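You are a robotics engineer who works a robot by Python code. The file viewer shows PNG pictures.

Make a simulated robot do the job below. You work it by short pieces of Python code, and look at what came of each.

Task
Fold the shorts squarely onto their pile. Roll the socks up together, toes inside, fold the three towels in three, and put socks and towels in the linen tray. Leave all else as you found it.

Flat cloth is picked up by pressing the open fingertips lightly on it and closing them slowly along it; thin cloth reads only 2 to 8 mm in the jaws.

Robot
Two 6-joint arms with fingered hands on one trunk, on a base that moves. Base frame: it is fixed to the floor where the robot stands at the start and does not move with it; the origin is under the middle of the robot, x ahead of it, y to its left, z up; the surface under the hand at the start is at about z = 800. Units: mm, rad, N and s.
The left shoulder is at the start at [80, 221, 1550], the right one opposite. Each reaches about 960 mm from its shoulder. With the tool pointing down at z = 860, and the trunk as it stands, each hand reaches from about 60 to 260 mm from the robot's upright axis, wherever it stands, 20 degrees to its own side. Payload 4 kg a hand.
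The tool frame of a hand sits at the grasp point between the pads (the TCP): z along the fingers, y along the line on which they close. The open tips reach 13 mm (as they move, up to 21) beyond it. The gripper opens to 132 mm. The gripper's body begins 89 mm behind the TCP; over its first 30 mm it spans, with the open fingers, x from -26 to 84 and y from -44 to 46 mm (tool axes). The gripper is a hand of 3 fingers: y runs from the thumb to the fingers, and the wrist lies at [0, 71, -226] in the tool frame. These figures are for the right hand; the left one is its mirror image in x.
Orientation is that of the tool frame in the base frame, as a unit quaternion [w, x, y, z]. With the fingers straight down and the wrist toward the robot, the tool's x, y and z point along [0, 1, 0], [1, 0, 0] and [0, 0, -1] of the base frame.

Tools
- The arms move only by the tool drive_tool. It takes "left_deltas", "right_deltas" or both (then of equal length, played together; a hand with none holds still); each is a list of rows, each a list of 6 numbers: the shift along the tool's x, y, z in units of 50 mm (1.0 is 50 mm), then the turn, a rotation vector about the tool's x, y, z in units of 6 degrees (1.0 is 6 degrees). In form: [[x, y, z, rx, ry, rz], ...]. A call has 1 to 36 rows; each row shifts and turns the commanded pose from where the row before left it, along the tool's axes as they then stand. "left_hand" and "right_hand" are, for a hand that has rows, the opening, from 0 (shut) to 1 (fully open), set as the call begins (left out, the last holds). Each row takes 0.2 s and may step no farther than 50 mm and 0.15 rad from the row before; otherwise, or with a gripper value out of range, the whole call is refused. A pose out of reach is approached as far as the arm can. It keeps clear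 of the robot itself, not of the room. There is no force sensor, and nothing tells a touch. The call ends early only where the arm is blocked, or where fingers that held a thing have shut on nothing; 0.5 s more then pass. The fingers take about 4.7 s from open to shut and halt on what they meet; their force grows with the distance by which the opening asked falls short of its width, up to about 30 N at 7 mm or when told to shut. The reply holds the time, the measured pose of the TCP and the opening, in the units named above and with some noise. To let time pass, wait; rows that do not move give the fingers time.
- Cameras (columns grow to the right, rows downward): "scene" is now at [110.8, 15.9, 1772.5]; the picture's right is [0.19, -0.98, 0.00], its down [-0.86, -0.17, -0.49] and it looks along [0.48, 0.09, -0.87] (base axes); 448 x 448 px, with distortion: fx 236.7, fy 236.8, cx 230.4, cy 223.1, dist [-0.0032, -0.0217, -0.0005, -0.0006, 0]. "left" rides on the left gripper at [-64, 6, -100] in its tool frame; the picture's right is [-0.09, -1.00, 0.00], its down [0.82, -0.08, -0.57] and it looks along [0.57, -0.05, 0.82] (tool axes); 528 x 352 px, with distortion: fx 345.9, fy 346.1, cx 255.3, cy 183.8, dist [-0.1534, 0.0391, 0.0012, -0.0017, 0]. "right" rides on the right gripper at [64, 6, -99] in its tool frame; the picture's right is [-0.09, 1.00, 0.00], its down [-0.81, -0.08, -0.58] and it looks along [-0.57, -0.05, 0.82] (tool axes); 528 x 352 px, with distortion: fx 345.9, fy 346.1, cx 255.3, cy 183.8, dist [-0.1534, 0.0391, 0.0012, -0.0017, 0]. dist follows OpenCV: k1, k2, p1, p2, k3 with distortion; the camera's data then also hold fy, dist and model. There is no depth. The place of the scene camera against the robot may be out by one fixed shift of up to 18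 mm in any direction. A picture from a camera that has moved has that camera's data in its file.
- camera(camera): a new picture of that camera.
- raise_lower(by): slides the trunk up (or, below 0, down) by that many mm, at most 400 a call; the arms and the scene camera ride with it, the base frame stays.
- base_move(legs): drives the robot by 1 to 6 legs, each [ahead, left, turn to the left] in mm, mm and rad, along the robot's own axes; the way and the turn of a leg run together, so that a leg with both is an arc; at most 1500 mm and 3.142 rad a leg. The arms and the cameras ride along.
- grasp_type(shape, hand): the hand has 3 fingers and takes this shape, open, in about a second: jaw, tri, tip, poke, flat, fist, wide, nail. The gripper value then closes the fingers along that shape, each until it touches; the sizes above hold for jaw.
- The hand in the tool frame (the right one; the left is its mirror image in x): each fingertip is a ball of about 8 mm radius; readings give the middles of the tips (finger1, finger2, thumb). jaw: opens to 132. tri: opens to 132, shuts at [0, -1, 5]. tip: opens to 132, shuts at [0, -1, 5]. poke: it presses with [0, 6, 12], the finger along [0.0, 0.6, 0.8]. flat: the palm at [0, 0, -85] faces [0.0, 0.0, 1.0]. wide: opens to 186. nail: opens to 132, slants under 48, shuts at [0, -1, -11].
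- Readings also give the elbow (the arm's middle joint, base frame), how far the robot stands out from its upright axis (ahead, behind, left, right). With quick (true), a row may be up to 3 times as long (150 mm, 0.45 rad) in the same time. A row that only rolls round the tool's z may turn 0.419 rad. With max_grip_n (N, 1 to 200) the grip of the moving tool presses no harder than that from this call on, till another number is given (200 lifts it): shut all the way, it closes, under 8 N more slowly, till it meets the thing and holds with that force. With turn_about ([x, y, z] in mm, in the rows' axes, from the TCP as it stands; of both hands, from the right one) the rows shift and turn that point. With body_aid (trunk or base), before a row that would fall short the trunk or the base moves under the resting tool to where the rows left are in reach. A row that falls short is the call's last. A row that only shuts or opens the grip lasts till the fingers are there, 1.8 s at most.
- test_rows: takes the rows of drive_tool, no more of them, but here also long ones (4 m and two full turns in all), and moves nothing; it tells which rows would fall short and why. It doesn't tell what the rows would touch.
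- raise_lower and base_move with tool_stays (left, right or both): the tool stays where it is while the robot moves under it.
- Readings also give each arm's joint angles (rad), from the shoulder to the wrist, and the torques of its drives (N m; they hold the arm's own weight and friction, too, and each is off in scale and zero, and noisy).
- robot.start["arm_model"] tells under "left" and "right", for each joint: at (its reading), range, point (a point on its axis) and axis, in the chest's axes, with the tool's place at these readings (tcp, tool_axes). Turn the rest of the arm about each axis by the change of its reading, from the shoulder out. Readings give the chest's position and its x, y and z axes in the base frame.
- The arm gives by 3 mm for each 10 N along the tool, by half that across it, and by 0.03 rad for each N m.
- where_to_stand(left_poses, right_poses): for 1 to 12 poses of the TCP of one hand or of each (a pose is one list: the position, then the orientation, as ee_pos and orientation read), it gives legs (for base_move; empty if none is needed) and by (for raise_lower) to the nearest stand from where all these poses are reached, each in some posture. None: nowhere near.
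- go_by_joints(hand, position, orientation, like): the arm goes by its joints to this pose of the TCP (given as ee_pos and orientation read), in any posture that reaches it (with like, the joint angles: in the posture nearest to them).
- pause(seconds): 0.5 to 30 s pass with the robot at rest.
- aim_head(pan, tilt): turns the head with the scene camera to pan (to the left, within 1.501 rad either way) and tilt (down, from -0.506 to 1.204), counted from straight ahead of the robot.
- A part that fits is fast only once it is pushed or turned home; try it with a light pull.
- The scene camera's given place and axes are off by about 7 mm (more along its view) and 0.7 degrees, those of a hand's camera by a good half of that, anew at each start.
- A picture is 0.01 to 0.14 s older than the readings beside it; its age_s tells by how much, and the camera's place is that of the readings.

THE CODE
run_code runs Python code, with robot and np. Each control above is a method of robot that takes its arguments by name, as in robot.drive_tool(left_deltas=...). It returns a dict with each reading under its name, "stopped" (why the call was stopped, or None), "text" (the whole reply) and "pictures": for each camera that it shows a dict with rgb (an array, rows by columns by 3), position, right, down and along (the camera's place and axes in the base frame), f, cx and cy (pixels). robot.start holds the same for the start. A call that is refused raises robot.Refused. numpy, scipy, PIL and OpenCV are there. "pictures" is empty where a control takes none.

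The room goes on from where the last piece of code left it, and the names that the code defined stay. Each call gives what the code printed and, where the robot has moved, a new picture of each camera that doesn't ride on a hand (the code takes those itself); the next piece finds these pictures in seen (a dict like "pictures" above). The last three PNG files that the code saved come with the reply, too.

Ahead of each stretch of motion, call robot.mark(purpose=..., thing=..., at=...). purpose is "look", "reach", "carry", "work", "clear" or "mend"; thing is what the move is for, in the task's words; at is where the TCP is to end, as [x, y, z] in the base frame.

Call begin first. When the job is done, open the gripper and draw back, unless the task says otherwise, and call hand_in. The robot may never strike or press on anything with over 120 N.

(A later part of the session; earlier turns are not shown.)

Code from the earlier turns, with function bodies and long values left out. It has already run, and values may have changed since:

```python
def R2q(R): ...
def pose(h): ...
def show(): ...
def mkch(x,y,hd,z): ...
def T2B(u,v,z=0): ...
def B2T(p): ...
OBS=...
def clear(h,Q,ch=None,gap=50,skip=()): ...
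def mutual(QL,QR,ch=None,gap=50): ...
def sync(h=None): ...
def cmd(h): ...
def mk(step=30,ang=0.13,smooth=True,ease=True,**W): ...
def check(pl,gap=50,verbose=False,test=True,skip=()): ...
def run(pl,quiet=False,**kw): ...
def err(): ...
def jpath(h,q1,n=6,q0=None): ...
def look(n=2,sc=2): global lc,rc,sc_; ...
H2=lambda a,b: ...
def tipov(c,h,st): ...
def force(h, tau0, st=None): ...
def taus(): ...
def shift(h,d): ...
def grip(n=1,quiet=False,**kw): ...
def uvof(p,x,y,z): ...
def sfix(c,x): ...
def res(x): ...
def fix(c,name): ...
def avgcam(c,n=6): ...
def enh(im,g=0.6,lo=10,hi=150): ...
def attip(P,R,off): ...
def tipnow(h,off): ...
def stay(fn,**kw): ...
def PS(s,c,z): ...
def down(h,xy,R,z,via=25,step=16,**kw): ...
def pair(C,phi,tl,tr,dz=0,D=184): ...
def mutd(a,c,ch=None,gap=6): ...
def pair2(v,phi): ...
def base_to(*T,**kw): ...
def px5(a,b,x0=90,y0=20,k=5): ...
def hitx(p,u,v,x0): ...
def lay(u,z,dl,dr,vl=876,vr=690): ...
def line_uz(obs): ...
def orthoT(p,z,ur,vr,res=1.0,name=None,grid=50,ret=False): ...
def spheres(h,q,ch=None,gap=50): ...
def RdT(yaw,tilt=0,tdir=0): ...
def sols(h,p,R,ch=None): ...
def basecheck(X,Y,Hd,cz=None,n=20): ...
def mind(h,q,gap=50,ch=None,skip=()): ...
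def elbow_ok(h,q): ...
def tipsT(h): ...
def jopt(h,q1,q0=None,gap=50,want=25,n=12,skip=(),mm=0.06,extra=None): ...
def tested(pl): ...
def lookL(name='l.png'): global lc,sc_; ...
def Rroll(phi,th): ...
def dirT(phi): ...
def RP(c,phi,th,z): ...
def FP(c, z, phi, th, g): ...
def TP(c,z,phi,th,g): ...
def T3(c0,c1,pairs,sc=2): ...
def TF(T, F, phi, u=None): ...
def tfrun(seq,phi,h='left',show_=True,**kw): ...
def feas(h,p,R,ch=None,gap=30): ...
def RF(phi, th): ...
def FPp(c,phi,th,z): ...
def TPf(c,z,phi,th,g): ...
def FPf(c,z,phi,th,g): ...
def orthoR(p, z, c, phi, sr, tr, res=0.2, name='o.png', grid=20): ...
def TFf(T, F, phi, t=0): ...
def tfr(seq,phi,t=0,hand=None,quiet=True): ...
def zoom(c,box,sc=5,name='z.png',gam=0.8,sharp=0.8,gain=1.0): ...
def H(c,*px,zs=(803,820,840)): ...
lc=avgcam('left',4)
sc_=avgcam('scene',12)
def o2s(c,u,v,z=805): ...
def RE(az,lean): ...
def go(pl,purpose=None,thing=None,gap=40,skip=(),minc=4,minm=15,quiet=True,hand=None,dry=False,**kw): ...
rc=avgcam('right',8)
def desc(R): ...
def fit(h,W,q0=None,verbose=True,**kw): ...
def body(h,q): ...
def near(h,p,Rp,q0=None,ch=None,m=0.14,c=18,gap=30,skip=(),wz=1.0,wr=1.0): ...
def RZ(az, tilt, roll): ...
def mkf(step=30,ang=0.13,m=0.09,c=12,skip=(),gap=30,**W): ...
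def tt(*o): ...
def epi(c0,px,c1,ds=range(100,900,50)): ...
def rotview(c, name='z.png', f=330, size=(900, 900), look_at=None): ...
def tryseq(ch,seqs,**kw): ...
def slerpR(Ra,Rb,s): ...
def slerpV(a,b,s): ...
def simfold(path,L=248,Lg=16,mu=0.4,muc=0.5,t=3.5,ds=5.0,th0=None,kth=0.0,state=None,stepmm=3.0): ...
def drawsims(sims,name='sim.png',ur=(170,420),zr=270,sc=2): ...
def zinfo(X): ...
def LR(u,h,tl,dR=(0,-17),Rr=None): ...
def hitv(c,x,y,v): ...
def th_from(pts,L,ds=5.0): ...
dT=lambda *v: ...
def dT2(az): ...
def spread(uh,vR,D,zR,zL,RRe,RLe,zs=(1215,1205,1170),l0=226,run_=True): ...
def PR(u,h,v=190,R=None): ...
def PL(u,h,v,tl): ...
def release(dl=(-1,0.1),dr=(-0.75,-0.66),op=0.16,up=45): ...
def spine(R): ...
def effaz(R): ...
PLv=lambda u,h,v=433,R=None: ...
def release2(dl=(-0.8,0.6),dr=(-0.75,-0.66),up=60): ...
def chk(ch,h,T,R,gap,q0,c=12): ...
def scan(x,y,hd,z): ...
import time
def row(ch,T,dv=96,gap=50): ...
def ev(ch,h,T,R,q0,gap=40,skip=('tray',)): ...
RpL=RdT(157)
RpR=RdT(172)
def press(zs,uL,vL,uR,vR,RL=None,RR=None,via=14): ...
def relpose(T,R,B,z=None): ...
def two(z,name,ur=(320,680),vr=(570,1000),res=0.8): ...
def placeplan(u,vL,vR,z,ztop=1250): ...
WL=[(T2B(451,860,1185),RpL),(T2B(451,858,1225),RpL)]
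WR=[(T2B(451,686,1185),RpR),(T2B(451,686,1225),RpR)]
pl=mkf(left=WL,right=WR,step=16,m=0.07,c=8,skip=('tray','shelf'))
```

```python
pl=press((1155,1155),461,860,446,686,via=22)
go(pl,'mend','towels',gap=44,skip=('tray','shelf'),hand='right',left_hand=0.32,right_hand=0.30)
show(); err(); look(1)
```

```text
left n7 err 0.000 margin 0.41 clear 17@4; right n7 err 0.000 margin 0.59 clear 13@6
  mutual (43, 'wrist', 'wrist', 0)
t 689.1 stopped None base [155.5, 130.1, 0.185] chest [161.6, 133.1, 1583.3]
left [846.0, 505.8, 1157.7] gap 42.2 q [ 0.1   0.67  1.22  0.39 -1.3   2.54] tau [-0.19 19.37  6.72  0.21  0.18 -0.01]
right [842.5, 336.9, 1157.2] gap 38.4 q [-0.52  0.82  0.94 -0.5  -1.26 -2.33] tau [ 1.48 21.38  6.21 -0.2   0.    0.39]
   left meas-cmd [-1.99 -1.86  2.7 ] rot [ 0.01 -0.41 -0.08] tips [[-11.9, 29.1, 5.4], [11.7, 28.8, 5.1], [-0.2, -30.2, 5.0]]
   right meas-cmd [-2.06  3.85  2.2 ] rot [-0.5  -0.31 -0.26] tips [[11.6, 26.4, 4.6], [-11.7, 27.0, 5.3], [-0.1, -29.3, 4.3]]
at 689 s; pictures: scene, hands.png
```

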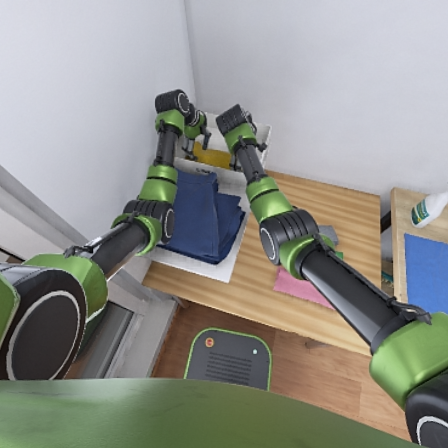

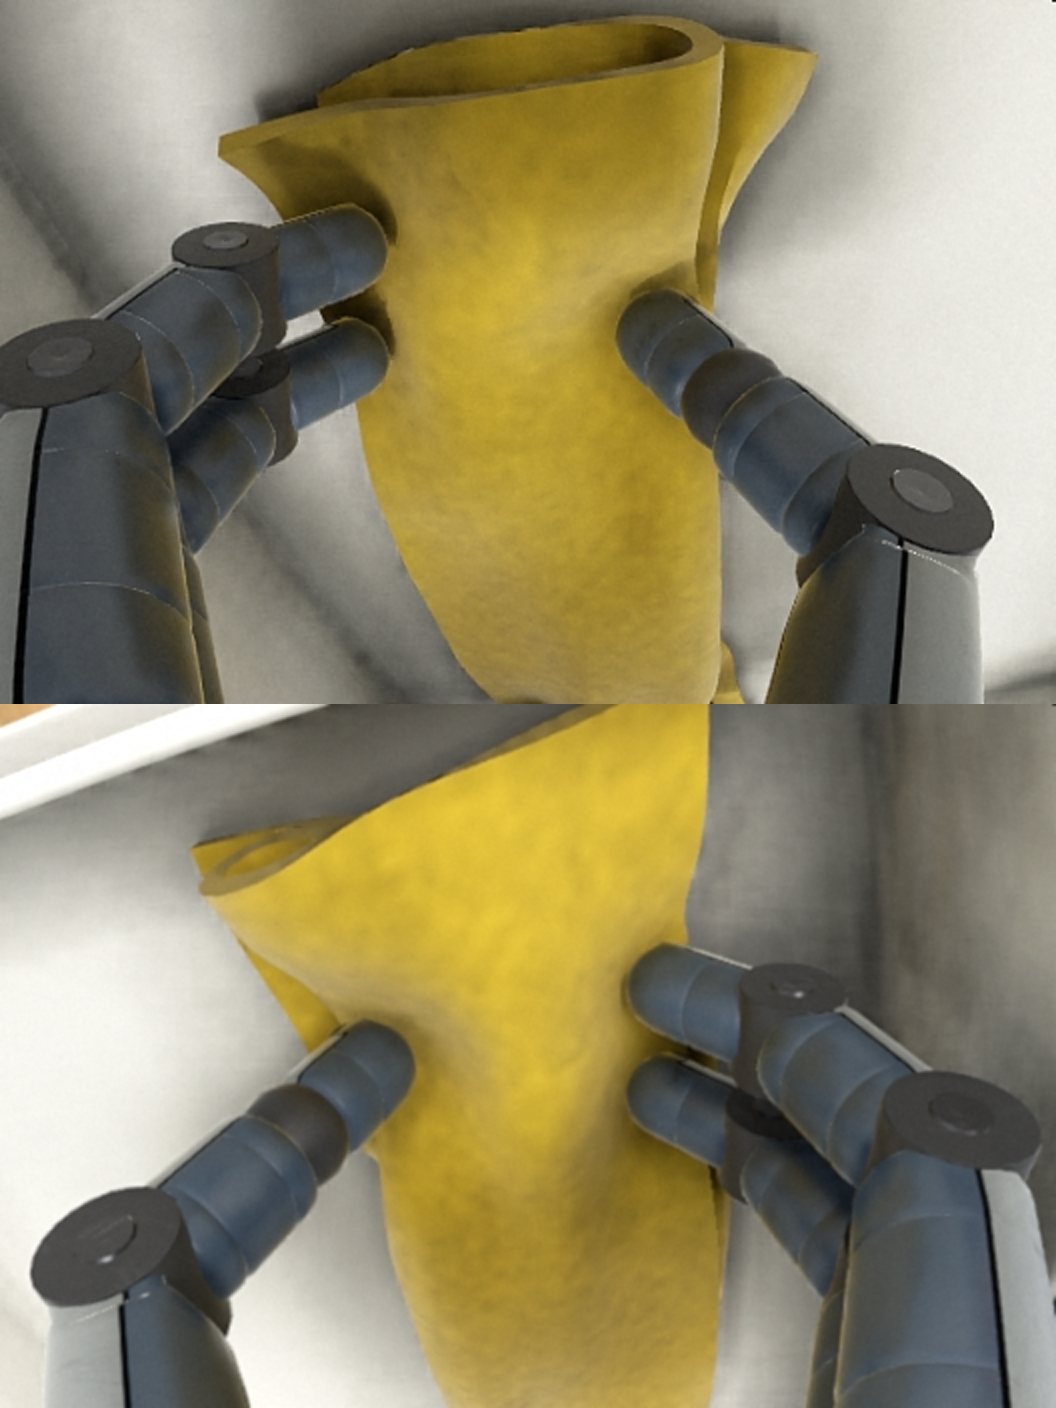

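```python
grip(2,left=0,right=0,max_grip_n=8,quiet=False)
WL=[(T2B(463,860,1175),RpL),(T2B(474,860,1203),RpL)]; WR=[(T2B(450,686,1175),RpR),(T2B(472,686,1203),RpR)]
pl=mkf(left=WL,right=WR,step=12,m=0.07,c=8,skip=('tray','shelf'))
go(pl,'mend','towels',gap=12,skip=('tray','shelf'),hand='right')
time.sleep(0.7); look(1); zoom(sc_,(170,110,280,190),9,'z.png',1.0)
```

```text
t 692.1 stopped None base [155.6, 130.1, 0.185] chest [161.3, 133.0, 1583.2]
left [846.1, 505.5, 1157.9] gap 9.5 q [ 0.1   0.67  1.22  0.39 -1.3   2.54] tau [-0.04 18.86  7.34  0.01  0.21 -0.02]
right [842.8, 336.8, 1157.3] gap 15.0 q [-0.52  0.82  0.94 -0.5  -1.26 -2.33] tau [ 1.29 20.53  6.72 -0.47  0.12  0.34]
   left meas-cmd [-1.72 -1.99  2.86] rot [ 0.01 -0.4  -0.01] tips [[-12.2, 4.2, 5.8], [12.6, 6.5, 5.4], [-0.8, -22.8, 3.8]]
   right meas-cmd [-1.56  3.92  2.26] rot [-0.5  -0.29 -0.25] tips [[12.0, 15.9, 5.3], [-12.4, 13.7, 5.3], [0.0, -13.6, 3.0]]
left n6 err 0.000 margin 0.44 clear 17@4; right n6 err 0.000 margin 0.62 clear 19@0
  mutual (46, 'wrist', 'wrist', 5)
at 694 s; pictures: scene, hands.png, z.png
```

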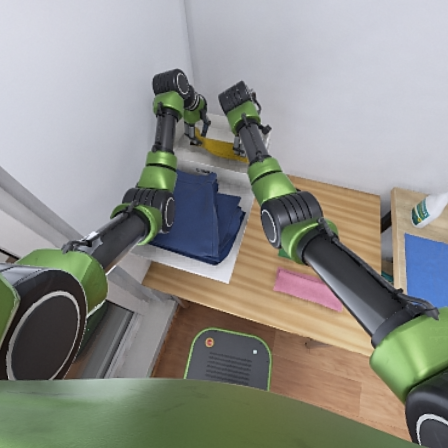

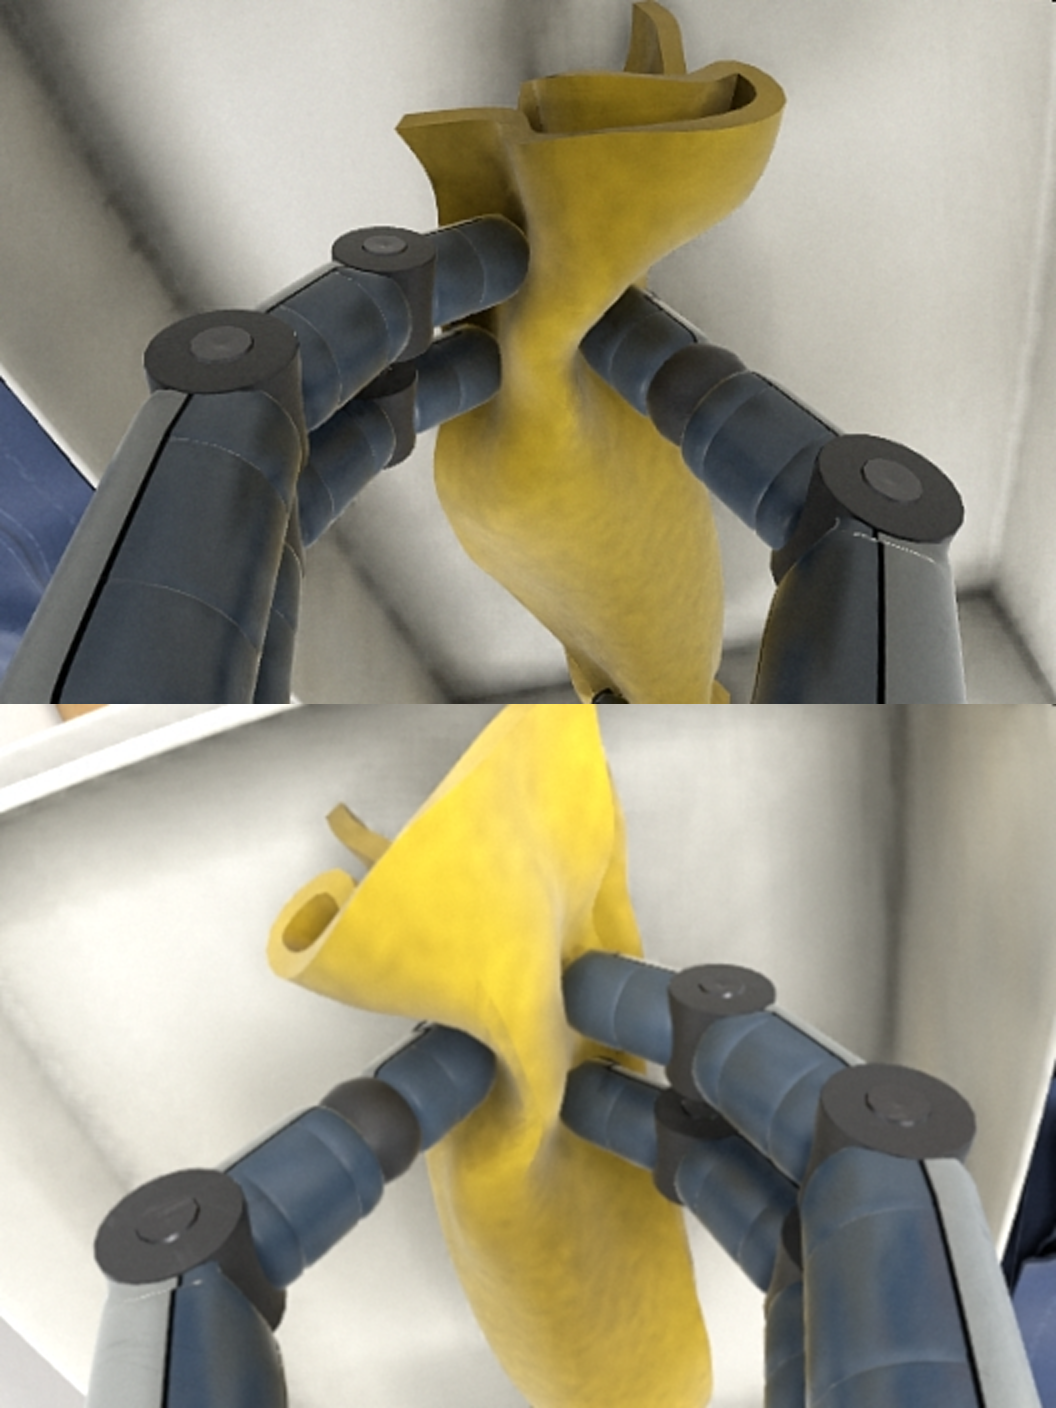

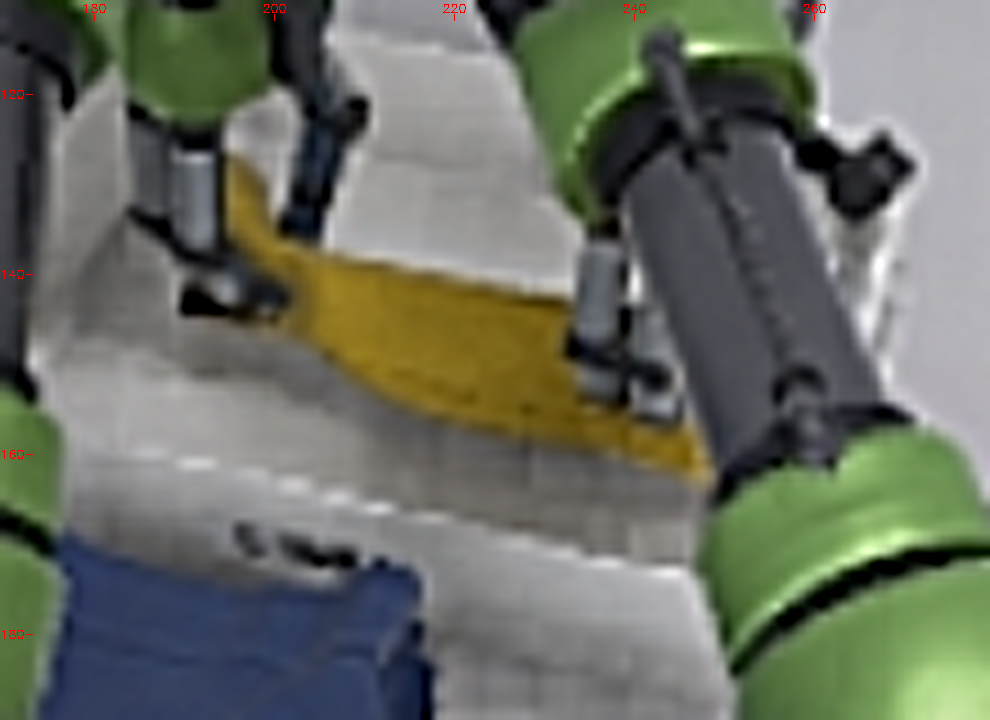

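```python
def land(u,vL,vR,z,du=30,ztop=None,duL=0):
    P=[(u+du+4,z+19),(u+du-2,z+6),(u,z)]
    if ztop: P=[(u+du+4,ztop)]+P
    WL=[(T2B(a+duL,vL,b),RpL) for a,b in P]; WR=[(T2B(a,vR,b),RpR) for a,b in P]
    return mkf(left=WL,right=WR,step=13,m=0.07,c=8,skip=('tray','shelf'))
pl=land(452,860,686,1172,du=28,duL=-4)
go(pl,'carry','towels',gap=12,skip=('tray','shelf'),hand='right')
look(1)
```

```text
left n6 err 0.000 margin 0.44 clear 17@0; right n6 err 0.000 margin 0.62 clear 27@5
  mutual (46, 'wrist', 'wrist', 5)
at 695 s; pictures: scene, hands.png
```

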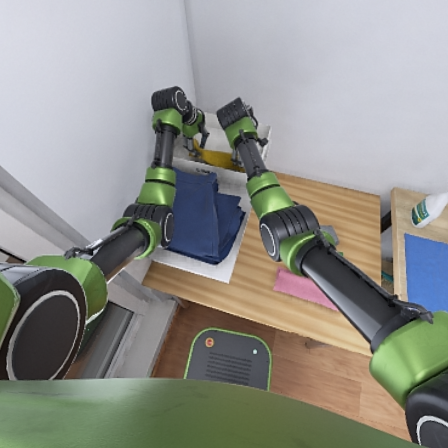

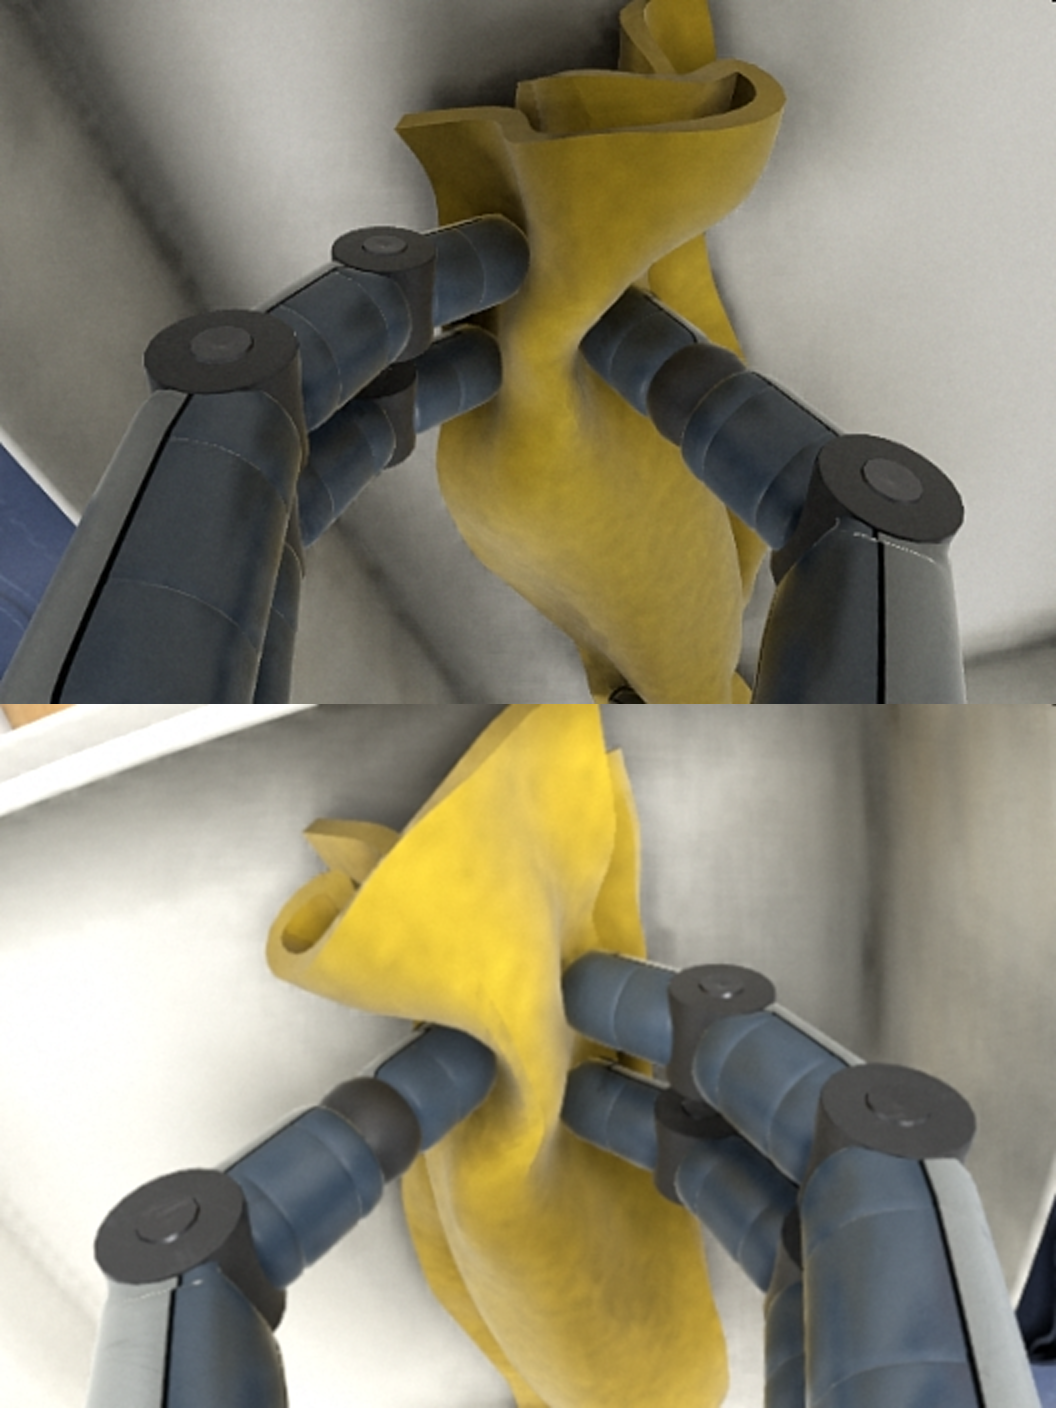

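```python
robot.mark(purpose='clear',thing='towels',at=[float(x) for x in T2B(452,686,1235)])
grip(1,left=0.45,right=0.45,quiet=True)
WL=[(T2B(448,860,1195),RpL),(T2B(448,858,1240),RpL)]; WR=[(T2B(452,686,1195),RpR),(T2B(452,686,1240),RpR)]
pl=mkf(left=WL,right=WR,step=18,m=0.07,c=8,skip=('tray','shelf'))
go(pl,'clear','towels',gap=60,skip=('tray','shelf'),hand='right')
time.sleep(0.5); look(2)
orthoT(lc,1148,(370,560),(600,960),0.4,'o.png'); orthoT(rc,1148,(370,560),(600,960),0.4,'o2.png')
```

```text
left n5 err 0.000 margin 0.39 clear 17@0; right n5 err 0.000 margin 0.57 clear 23@0
  mutual (42, 'wrist', 'wrist', 4)
at 698 s; pictures: scene, hands.png, o.png, o2.png
```

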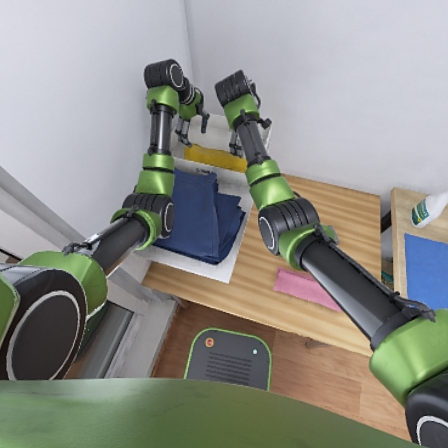

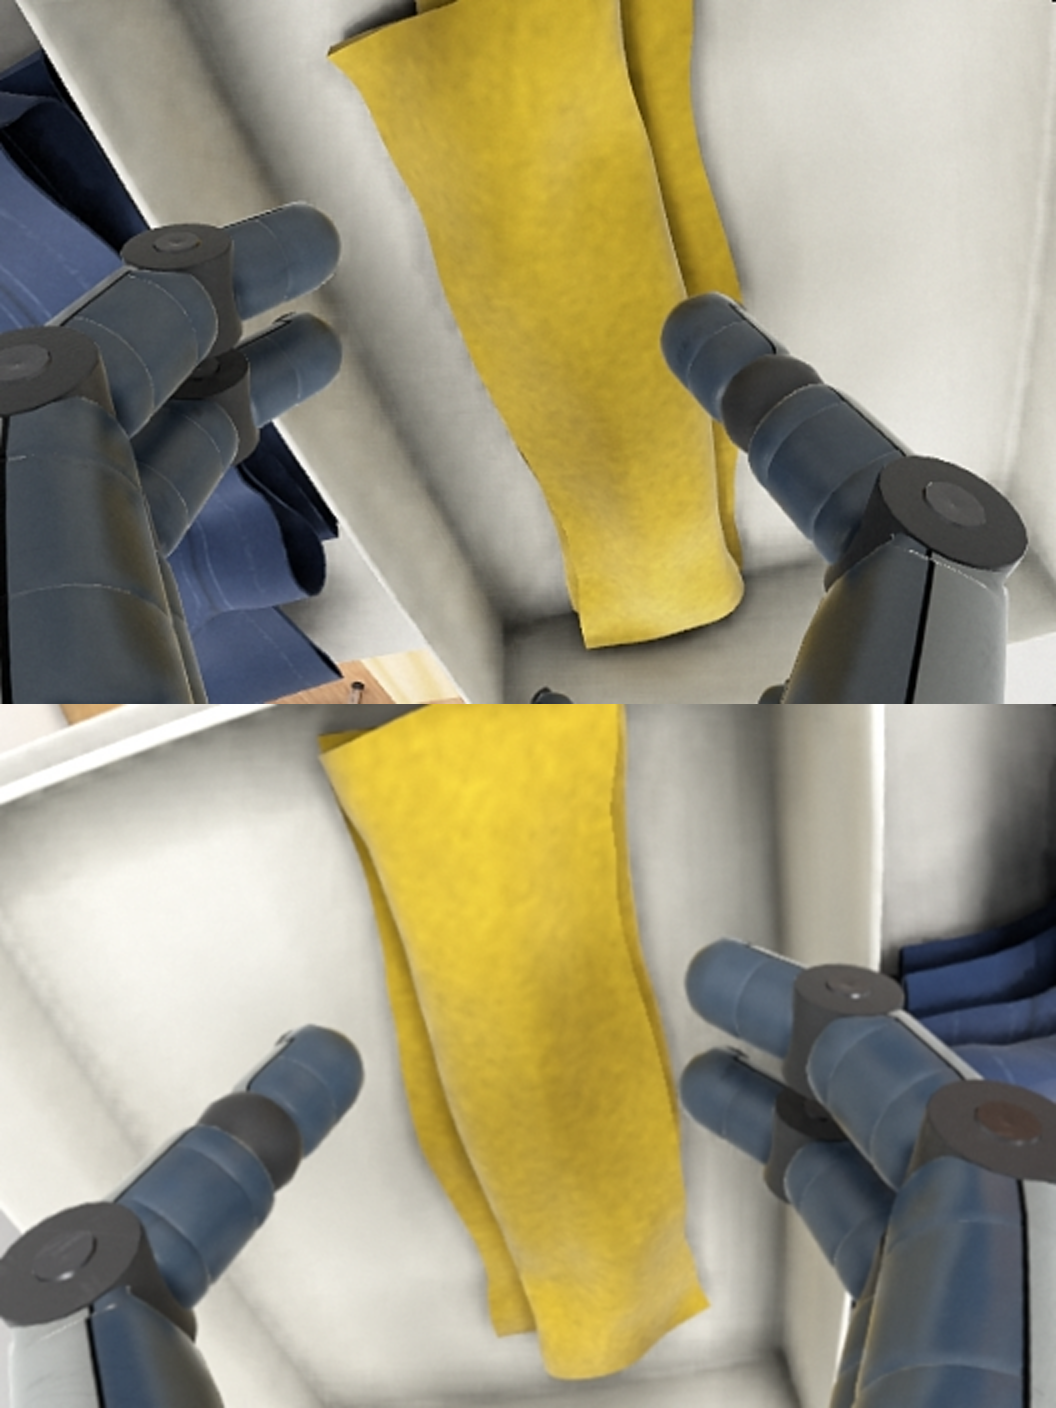

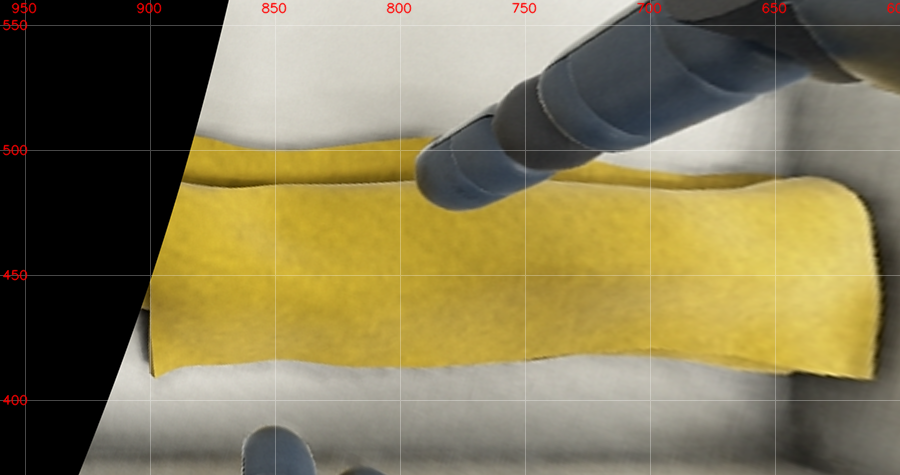

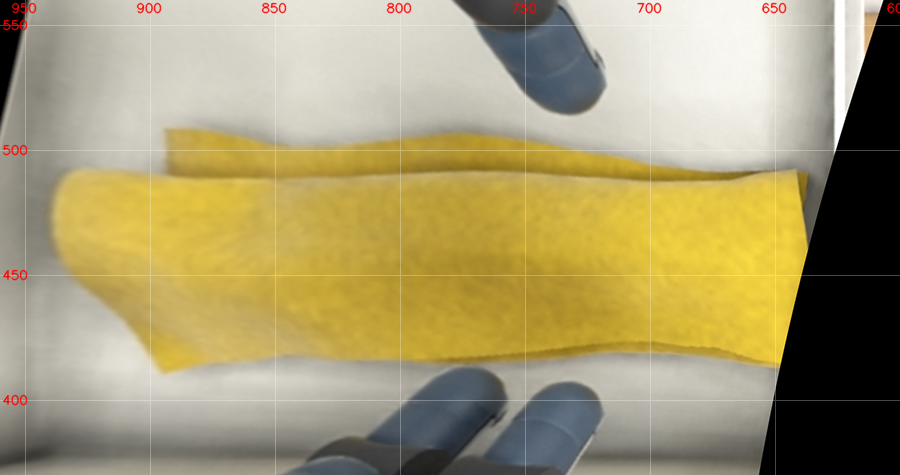

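```python
del OBS['yellowf']; OBS['stack']=((410,630,1130),(510,905,1165))
WL=[(T2B(430,850,1285),RpL)]; WR=[(T2B(430,678,1285),RpR)]
pl=mkf(left=WL,right=WR,step=22,m=0.07,c=8,skip=('tray','shelf'))
go(pl,'clear','towels',gap=60,skip=('tray','shelf'),hand='right',left_hand=0.42,right_hand=0.42)
B1=(165,-130,0); basecheck(*B1)
ch=mkch(*B1,1583)
for T in [(180,305,822),(180,305,900)]: row(ch,T,87)
```

```text
left n4 err 0.000 margin 0.33 clear 20@0; right n4 err 0.000 margin 0.45 clear 45@0
  mutual (41, 'wrist', 'wrist', 2)
left {'lwall': (30, 'wrist', np.float64(0.0)), 'pile': (49, 'elbow', np.float64(0.58))}
right {}
   (180, 305, 822) L 0 [-0.15 -0.13  1.33  0.24 -0.52  2.8 ] R 0 [-0.6   0.05  1.13 -0.65 -0.72 -2.07]
   (180, 305, 900) L 0 [-0.15 -0.21  1.65  0.17 -0.76  2.88] R 0 [-0.6  -0.03  1.47 -0.52 -0.93 -2.26]
at 699 s; pictures: scene
```

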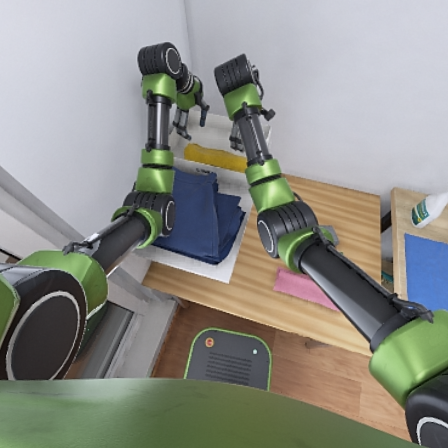

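```python
robot.mark(purpose='reach',thing='towels',at=[float(x) for x in T2B(180,220,822)])
r=base_to(B1); show(); print(B2T(pose('left')[0]),B2T(pose('right')[0]))
sc9=avgcam('scene',8); orthoT(sc9,818,(80,520),(130,500),0.6,'o2.png')
RpL=RdT(159)
WL=[(T2B(180,394,890),RpL)]; WR=[(T2B(180,220,890),RpR)]
pl=mkf(left=WL,right=WR,step=36,m=0.07)
go(pl,dry=True,gap=56)
```

```text
t 702.1 stopped None base [166.0, -125.9, -0.001] chest [171.4, -120.8, 1583.1]
left [879.3, 112.6, 1286.0] gap 54.7 q [ 0.09  0.73  1.53  0.38 -1.64  2.68] tau [-0.31 21.03  7.71  0.3   0.48  0.01]
right [860.0, -51.7, 1284.1] gap 55.1 q [-0.53  0.87  1.23 -0.48 -1.57 -2.49] tau [ 0.89 24.78  7.73 -0.47  0.21  0.35]
[ 466.06  463.73 1286.  ] [ 435.91  301.07 1284.1 ]
left n15 err 0.000 margin 0.07 clear 51@14; right n15 err 0.000 margin 0.45 clear 51@14
  mutual (40, 'wrist', 'wrist', 2)
at 702 s; pictures: scene, o2.png
```

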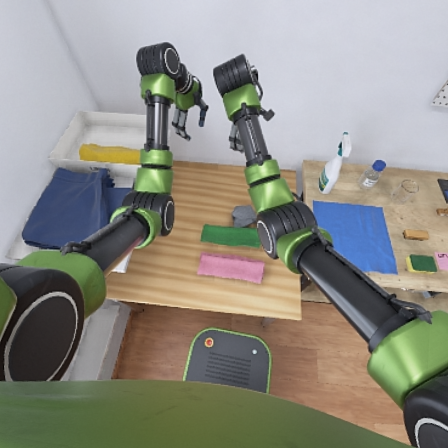

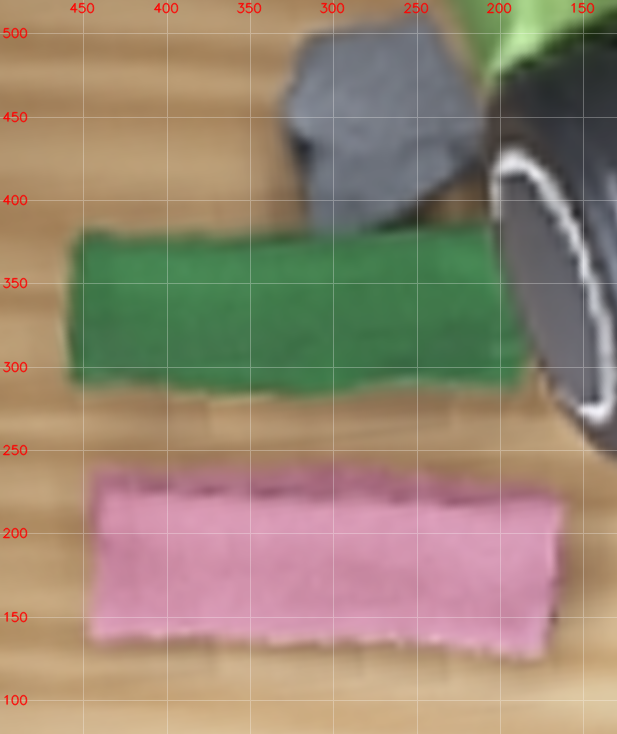

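```python
go(pl,'reach','towels',gap=56,hand='right',left_hand=0.38,right_hand=0.38)
look(2); print(tipsT('left'),tipsT('right'))
orthoT(lc,818,(90,290),(130,500),0.4,'o.png'); orthoT(rc,818,(90,290),(130,500),0.4,'o2.png')
```

```text
left n15 err 0.000 margin 0.07 clear 51@14; right n15 err 0.000 margin 0.45 clear 51@14
  mutual (40, 'wrist', 'wrist', 2)
[[153.  415.8 885.8]
 [144.  392.8 884.7]
 [211.7 379.2 886.7]] [[142.8 215.8 885.2]
 [147.4 238.2 884.6]
 [212.8 217.  886.9]]
at 706 s; pictures: scene, hands.png, o.png, o2.png
```

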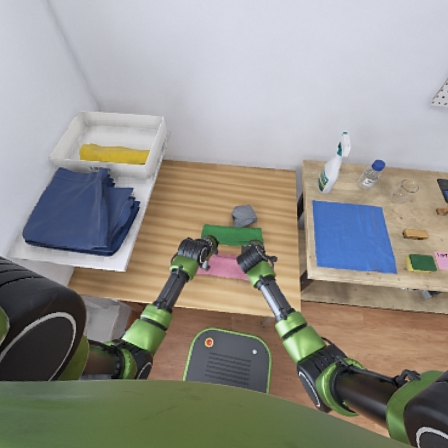

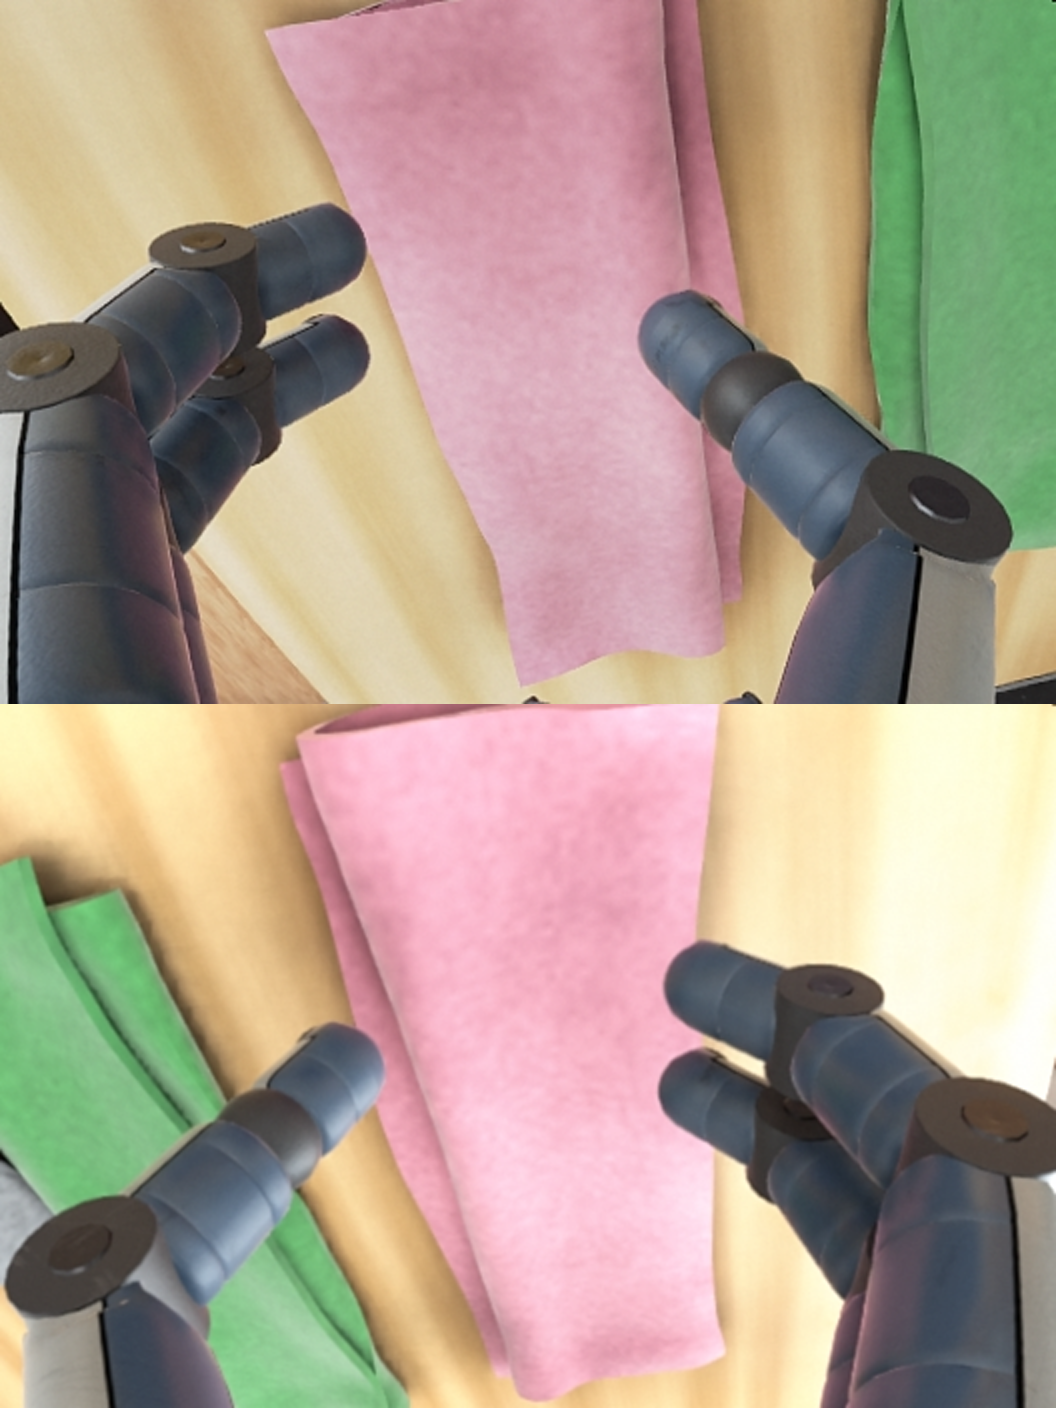

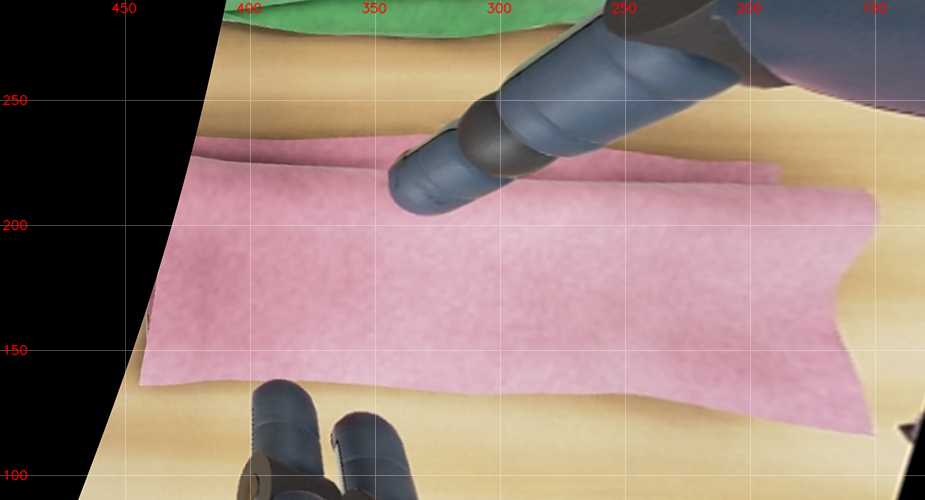

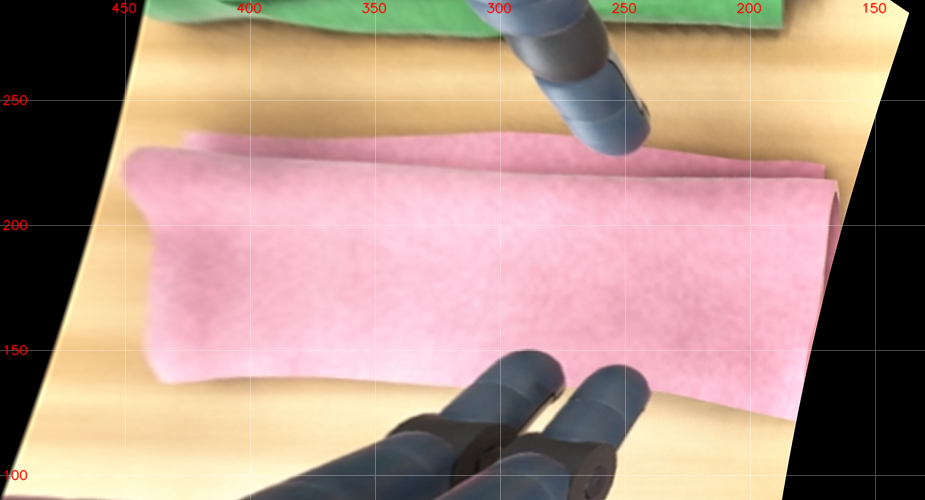

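```python
pl=press((823,823),186,395,181,221)
go(pl,'reach','towels',gap=48,skip=('pinkf',),hand='right',left_hand=0.35,right_hand=0.35)
err(); look(1)
```

```text
left n6 err 0.000 margin 0.08 clear 55@5; right n6 err 0.000 margin 0.77 clear 57@5
  mutual (47, 'wrist', 'wrist', 4)
   left meas-cmd [-0.91 -1.16  1.7 ] rot [-0.02 -0.16 -0.05] tips [[-12.9, 32.0, 7.3], [12.2, 30.5, 5.9], [-0.1, -32.4, 3.6]]
   right meas-cmd [-1.56  1.69  1.4 ] rot [-0.73 -0.05 -0.42] tips [[12.2, 31.2, 5.4], [-12.1, 31.5, 5.8], [-0.6, -32.9, 4.1]]
at 708 s; pictures: scene, hands.png
```

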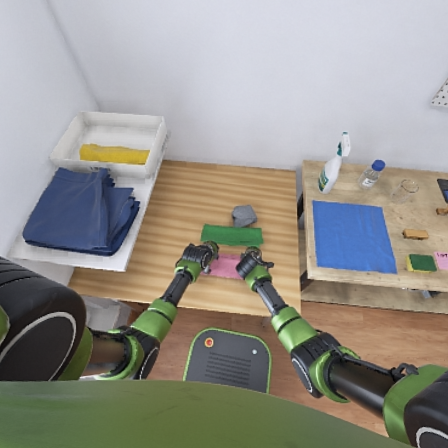

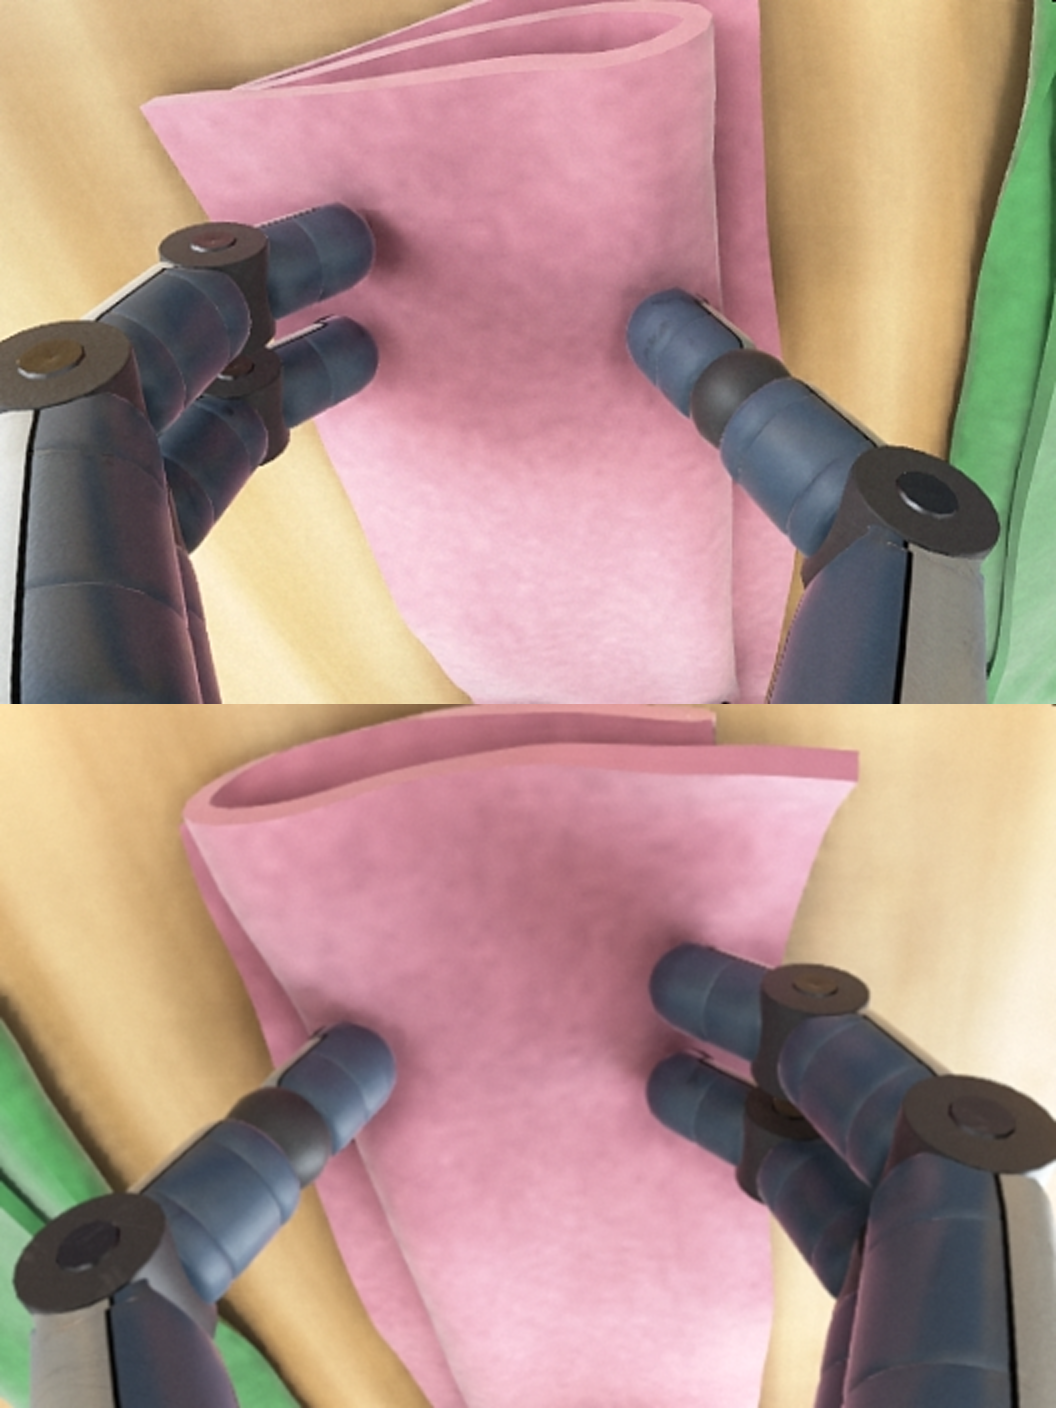

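```python
grip(2,left=0,right=0,max_grip_n=9,quiet=False); look(1); lcP,rcP=lc,rc
WL=[(T2B(186,395,850),RpL),(T2B(196,398,920),RpL)]; WR=[(T2B(181,221,850),RpR),(T2B(192,224,920),RpR)]
pl=mkf(left=WL,right=WR,step=16,m=0.07,skip=('pinkf',))
go(pl,'carry','towels',gap=10,skip=('pinkf',),hand='right')
time.sleep(0.3); look(1); zoom(sc_,(170,210,290,310),7,'z.png',1.2)
```

```text
t 710.7 stopped None base [166.0, -125.8, -0.001] chest [166.9, -123.4, 1583.2]
left [603.7, 24.0, 824.8] gap 4.4 q [-0.17 -0.14  1.35  0.16 -0.52  2.9 ] tau [ 0.08  4.93  6.22 -0.22  0.47 -0.09]
right [609.6, -146.3, 824.5] gap 9.9 q [-0.62  0.04  1.15 -0.66 -0.74 -2.06] tau [ 1.03  8.55  6.06 -0.5  -0.1   0.36]
   left meas-cmd [-0.56 -1.42  1.82] rot [-0.21 -0.28 -0.05] tips [[-12.1, 6.6, 6.2], [11.3, 9.4, 6.4], [0.2, -14.3, 3.9]]
   right meas-cmd [-1.21  2.23  1.51] rot [-0.57 -0.05 -0.26] tips [[12.1, 11.7, 5.5], [-12.5, 11.8, 4.5], [0.0, -15.0, 3.6]]
left n8 err 0.000 margin 0.07 clear 65@0; right n8 err 0.000 margin 0.69 clear 67@0
  mutual (44, 'wrist', 'wrist', 7)
at 713 s; pictures: scene, hands.png, z.png
```

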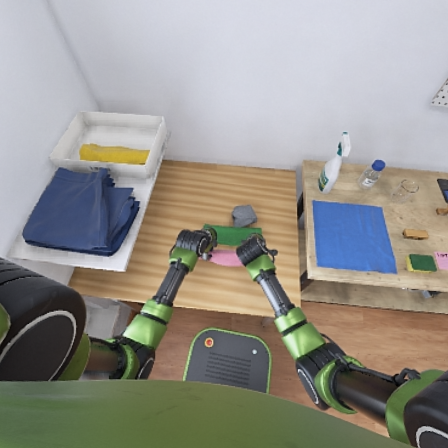

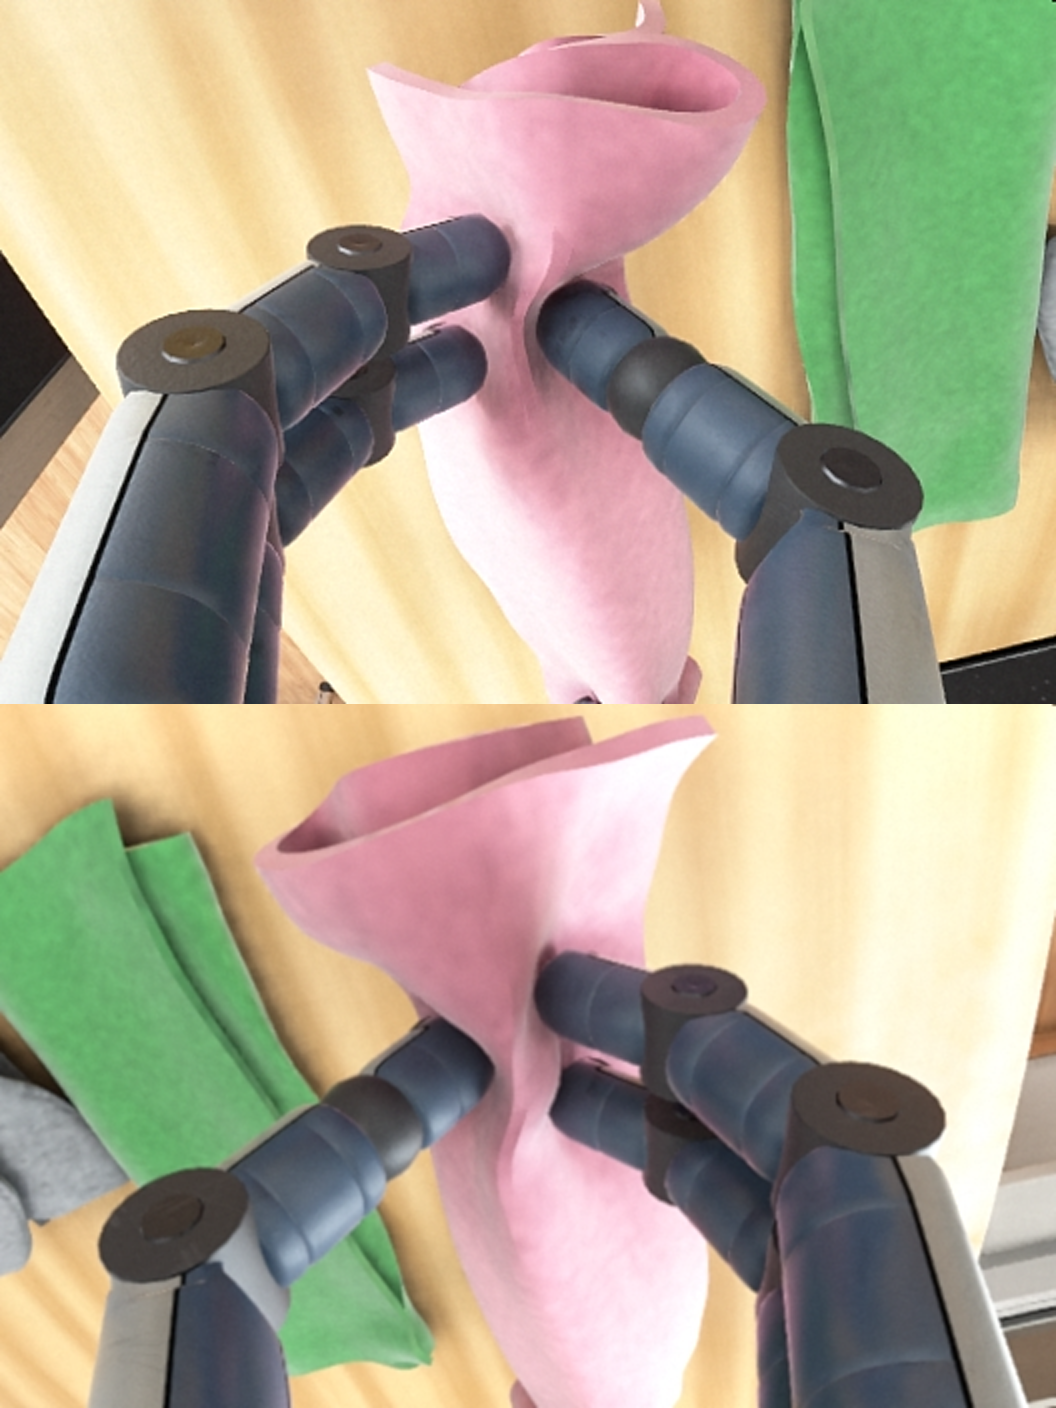

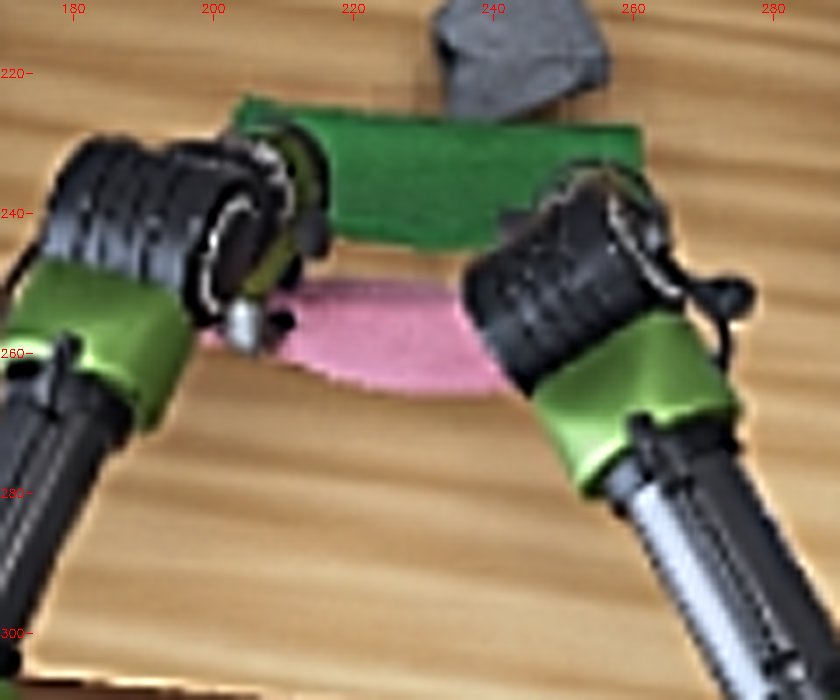

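```python
del OBS['pinkf']
B2=(158,130,10.3)
WL=[relpose((470,852,1298),RpL,B2)]; WR=[relpose((470,678,1298),RpR,B2)]
pl=mkf(left=WL,right=WR,step=32,m=0.07)
print([round(np.linalg.norm(a[0]-b[0])) for a,b in zip(pl['left'],pl['right'])])
go(pl,'carry','towels',gap=10,hand='right')
basecheck(*B2); look(1); zoom(sc_,(160,90,280,180),8,'z.png',1.2)
```

```text
[174, 174, 174, 174, 174, 174, 173, 173, 173, 173, 173, 174, 174, 174, 174, 174, 174]
left n17 err 0.000 margin 0.09 clear 80@11; right n17 err 0.000 margin 0.49 clear 114@0
  mutual (40, 'wrist', 'wrist', 10)
left {'lwall': (31, 'wrist', np.float64(1.0))}
right {}
at 718 s; pictures: scene, hands.png, z.png
```

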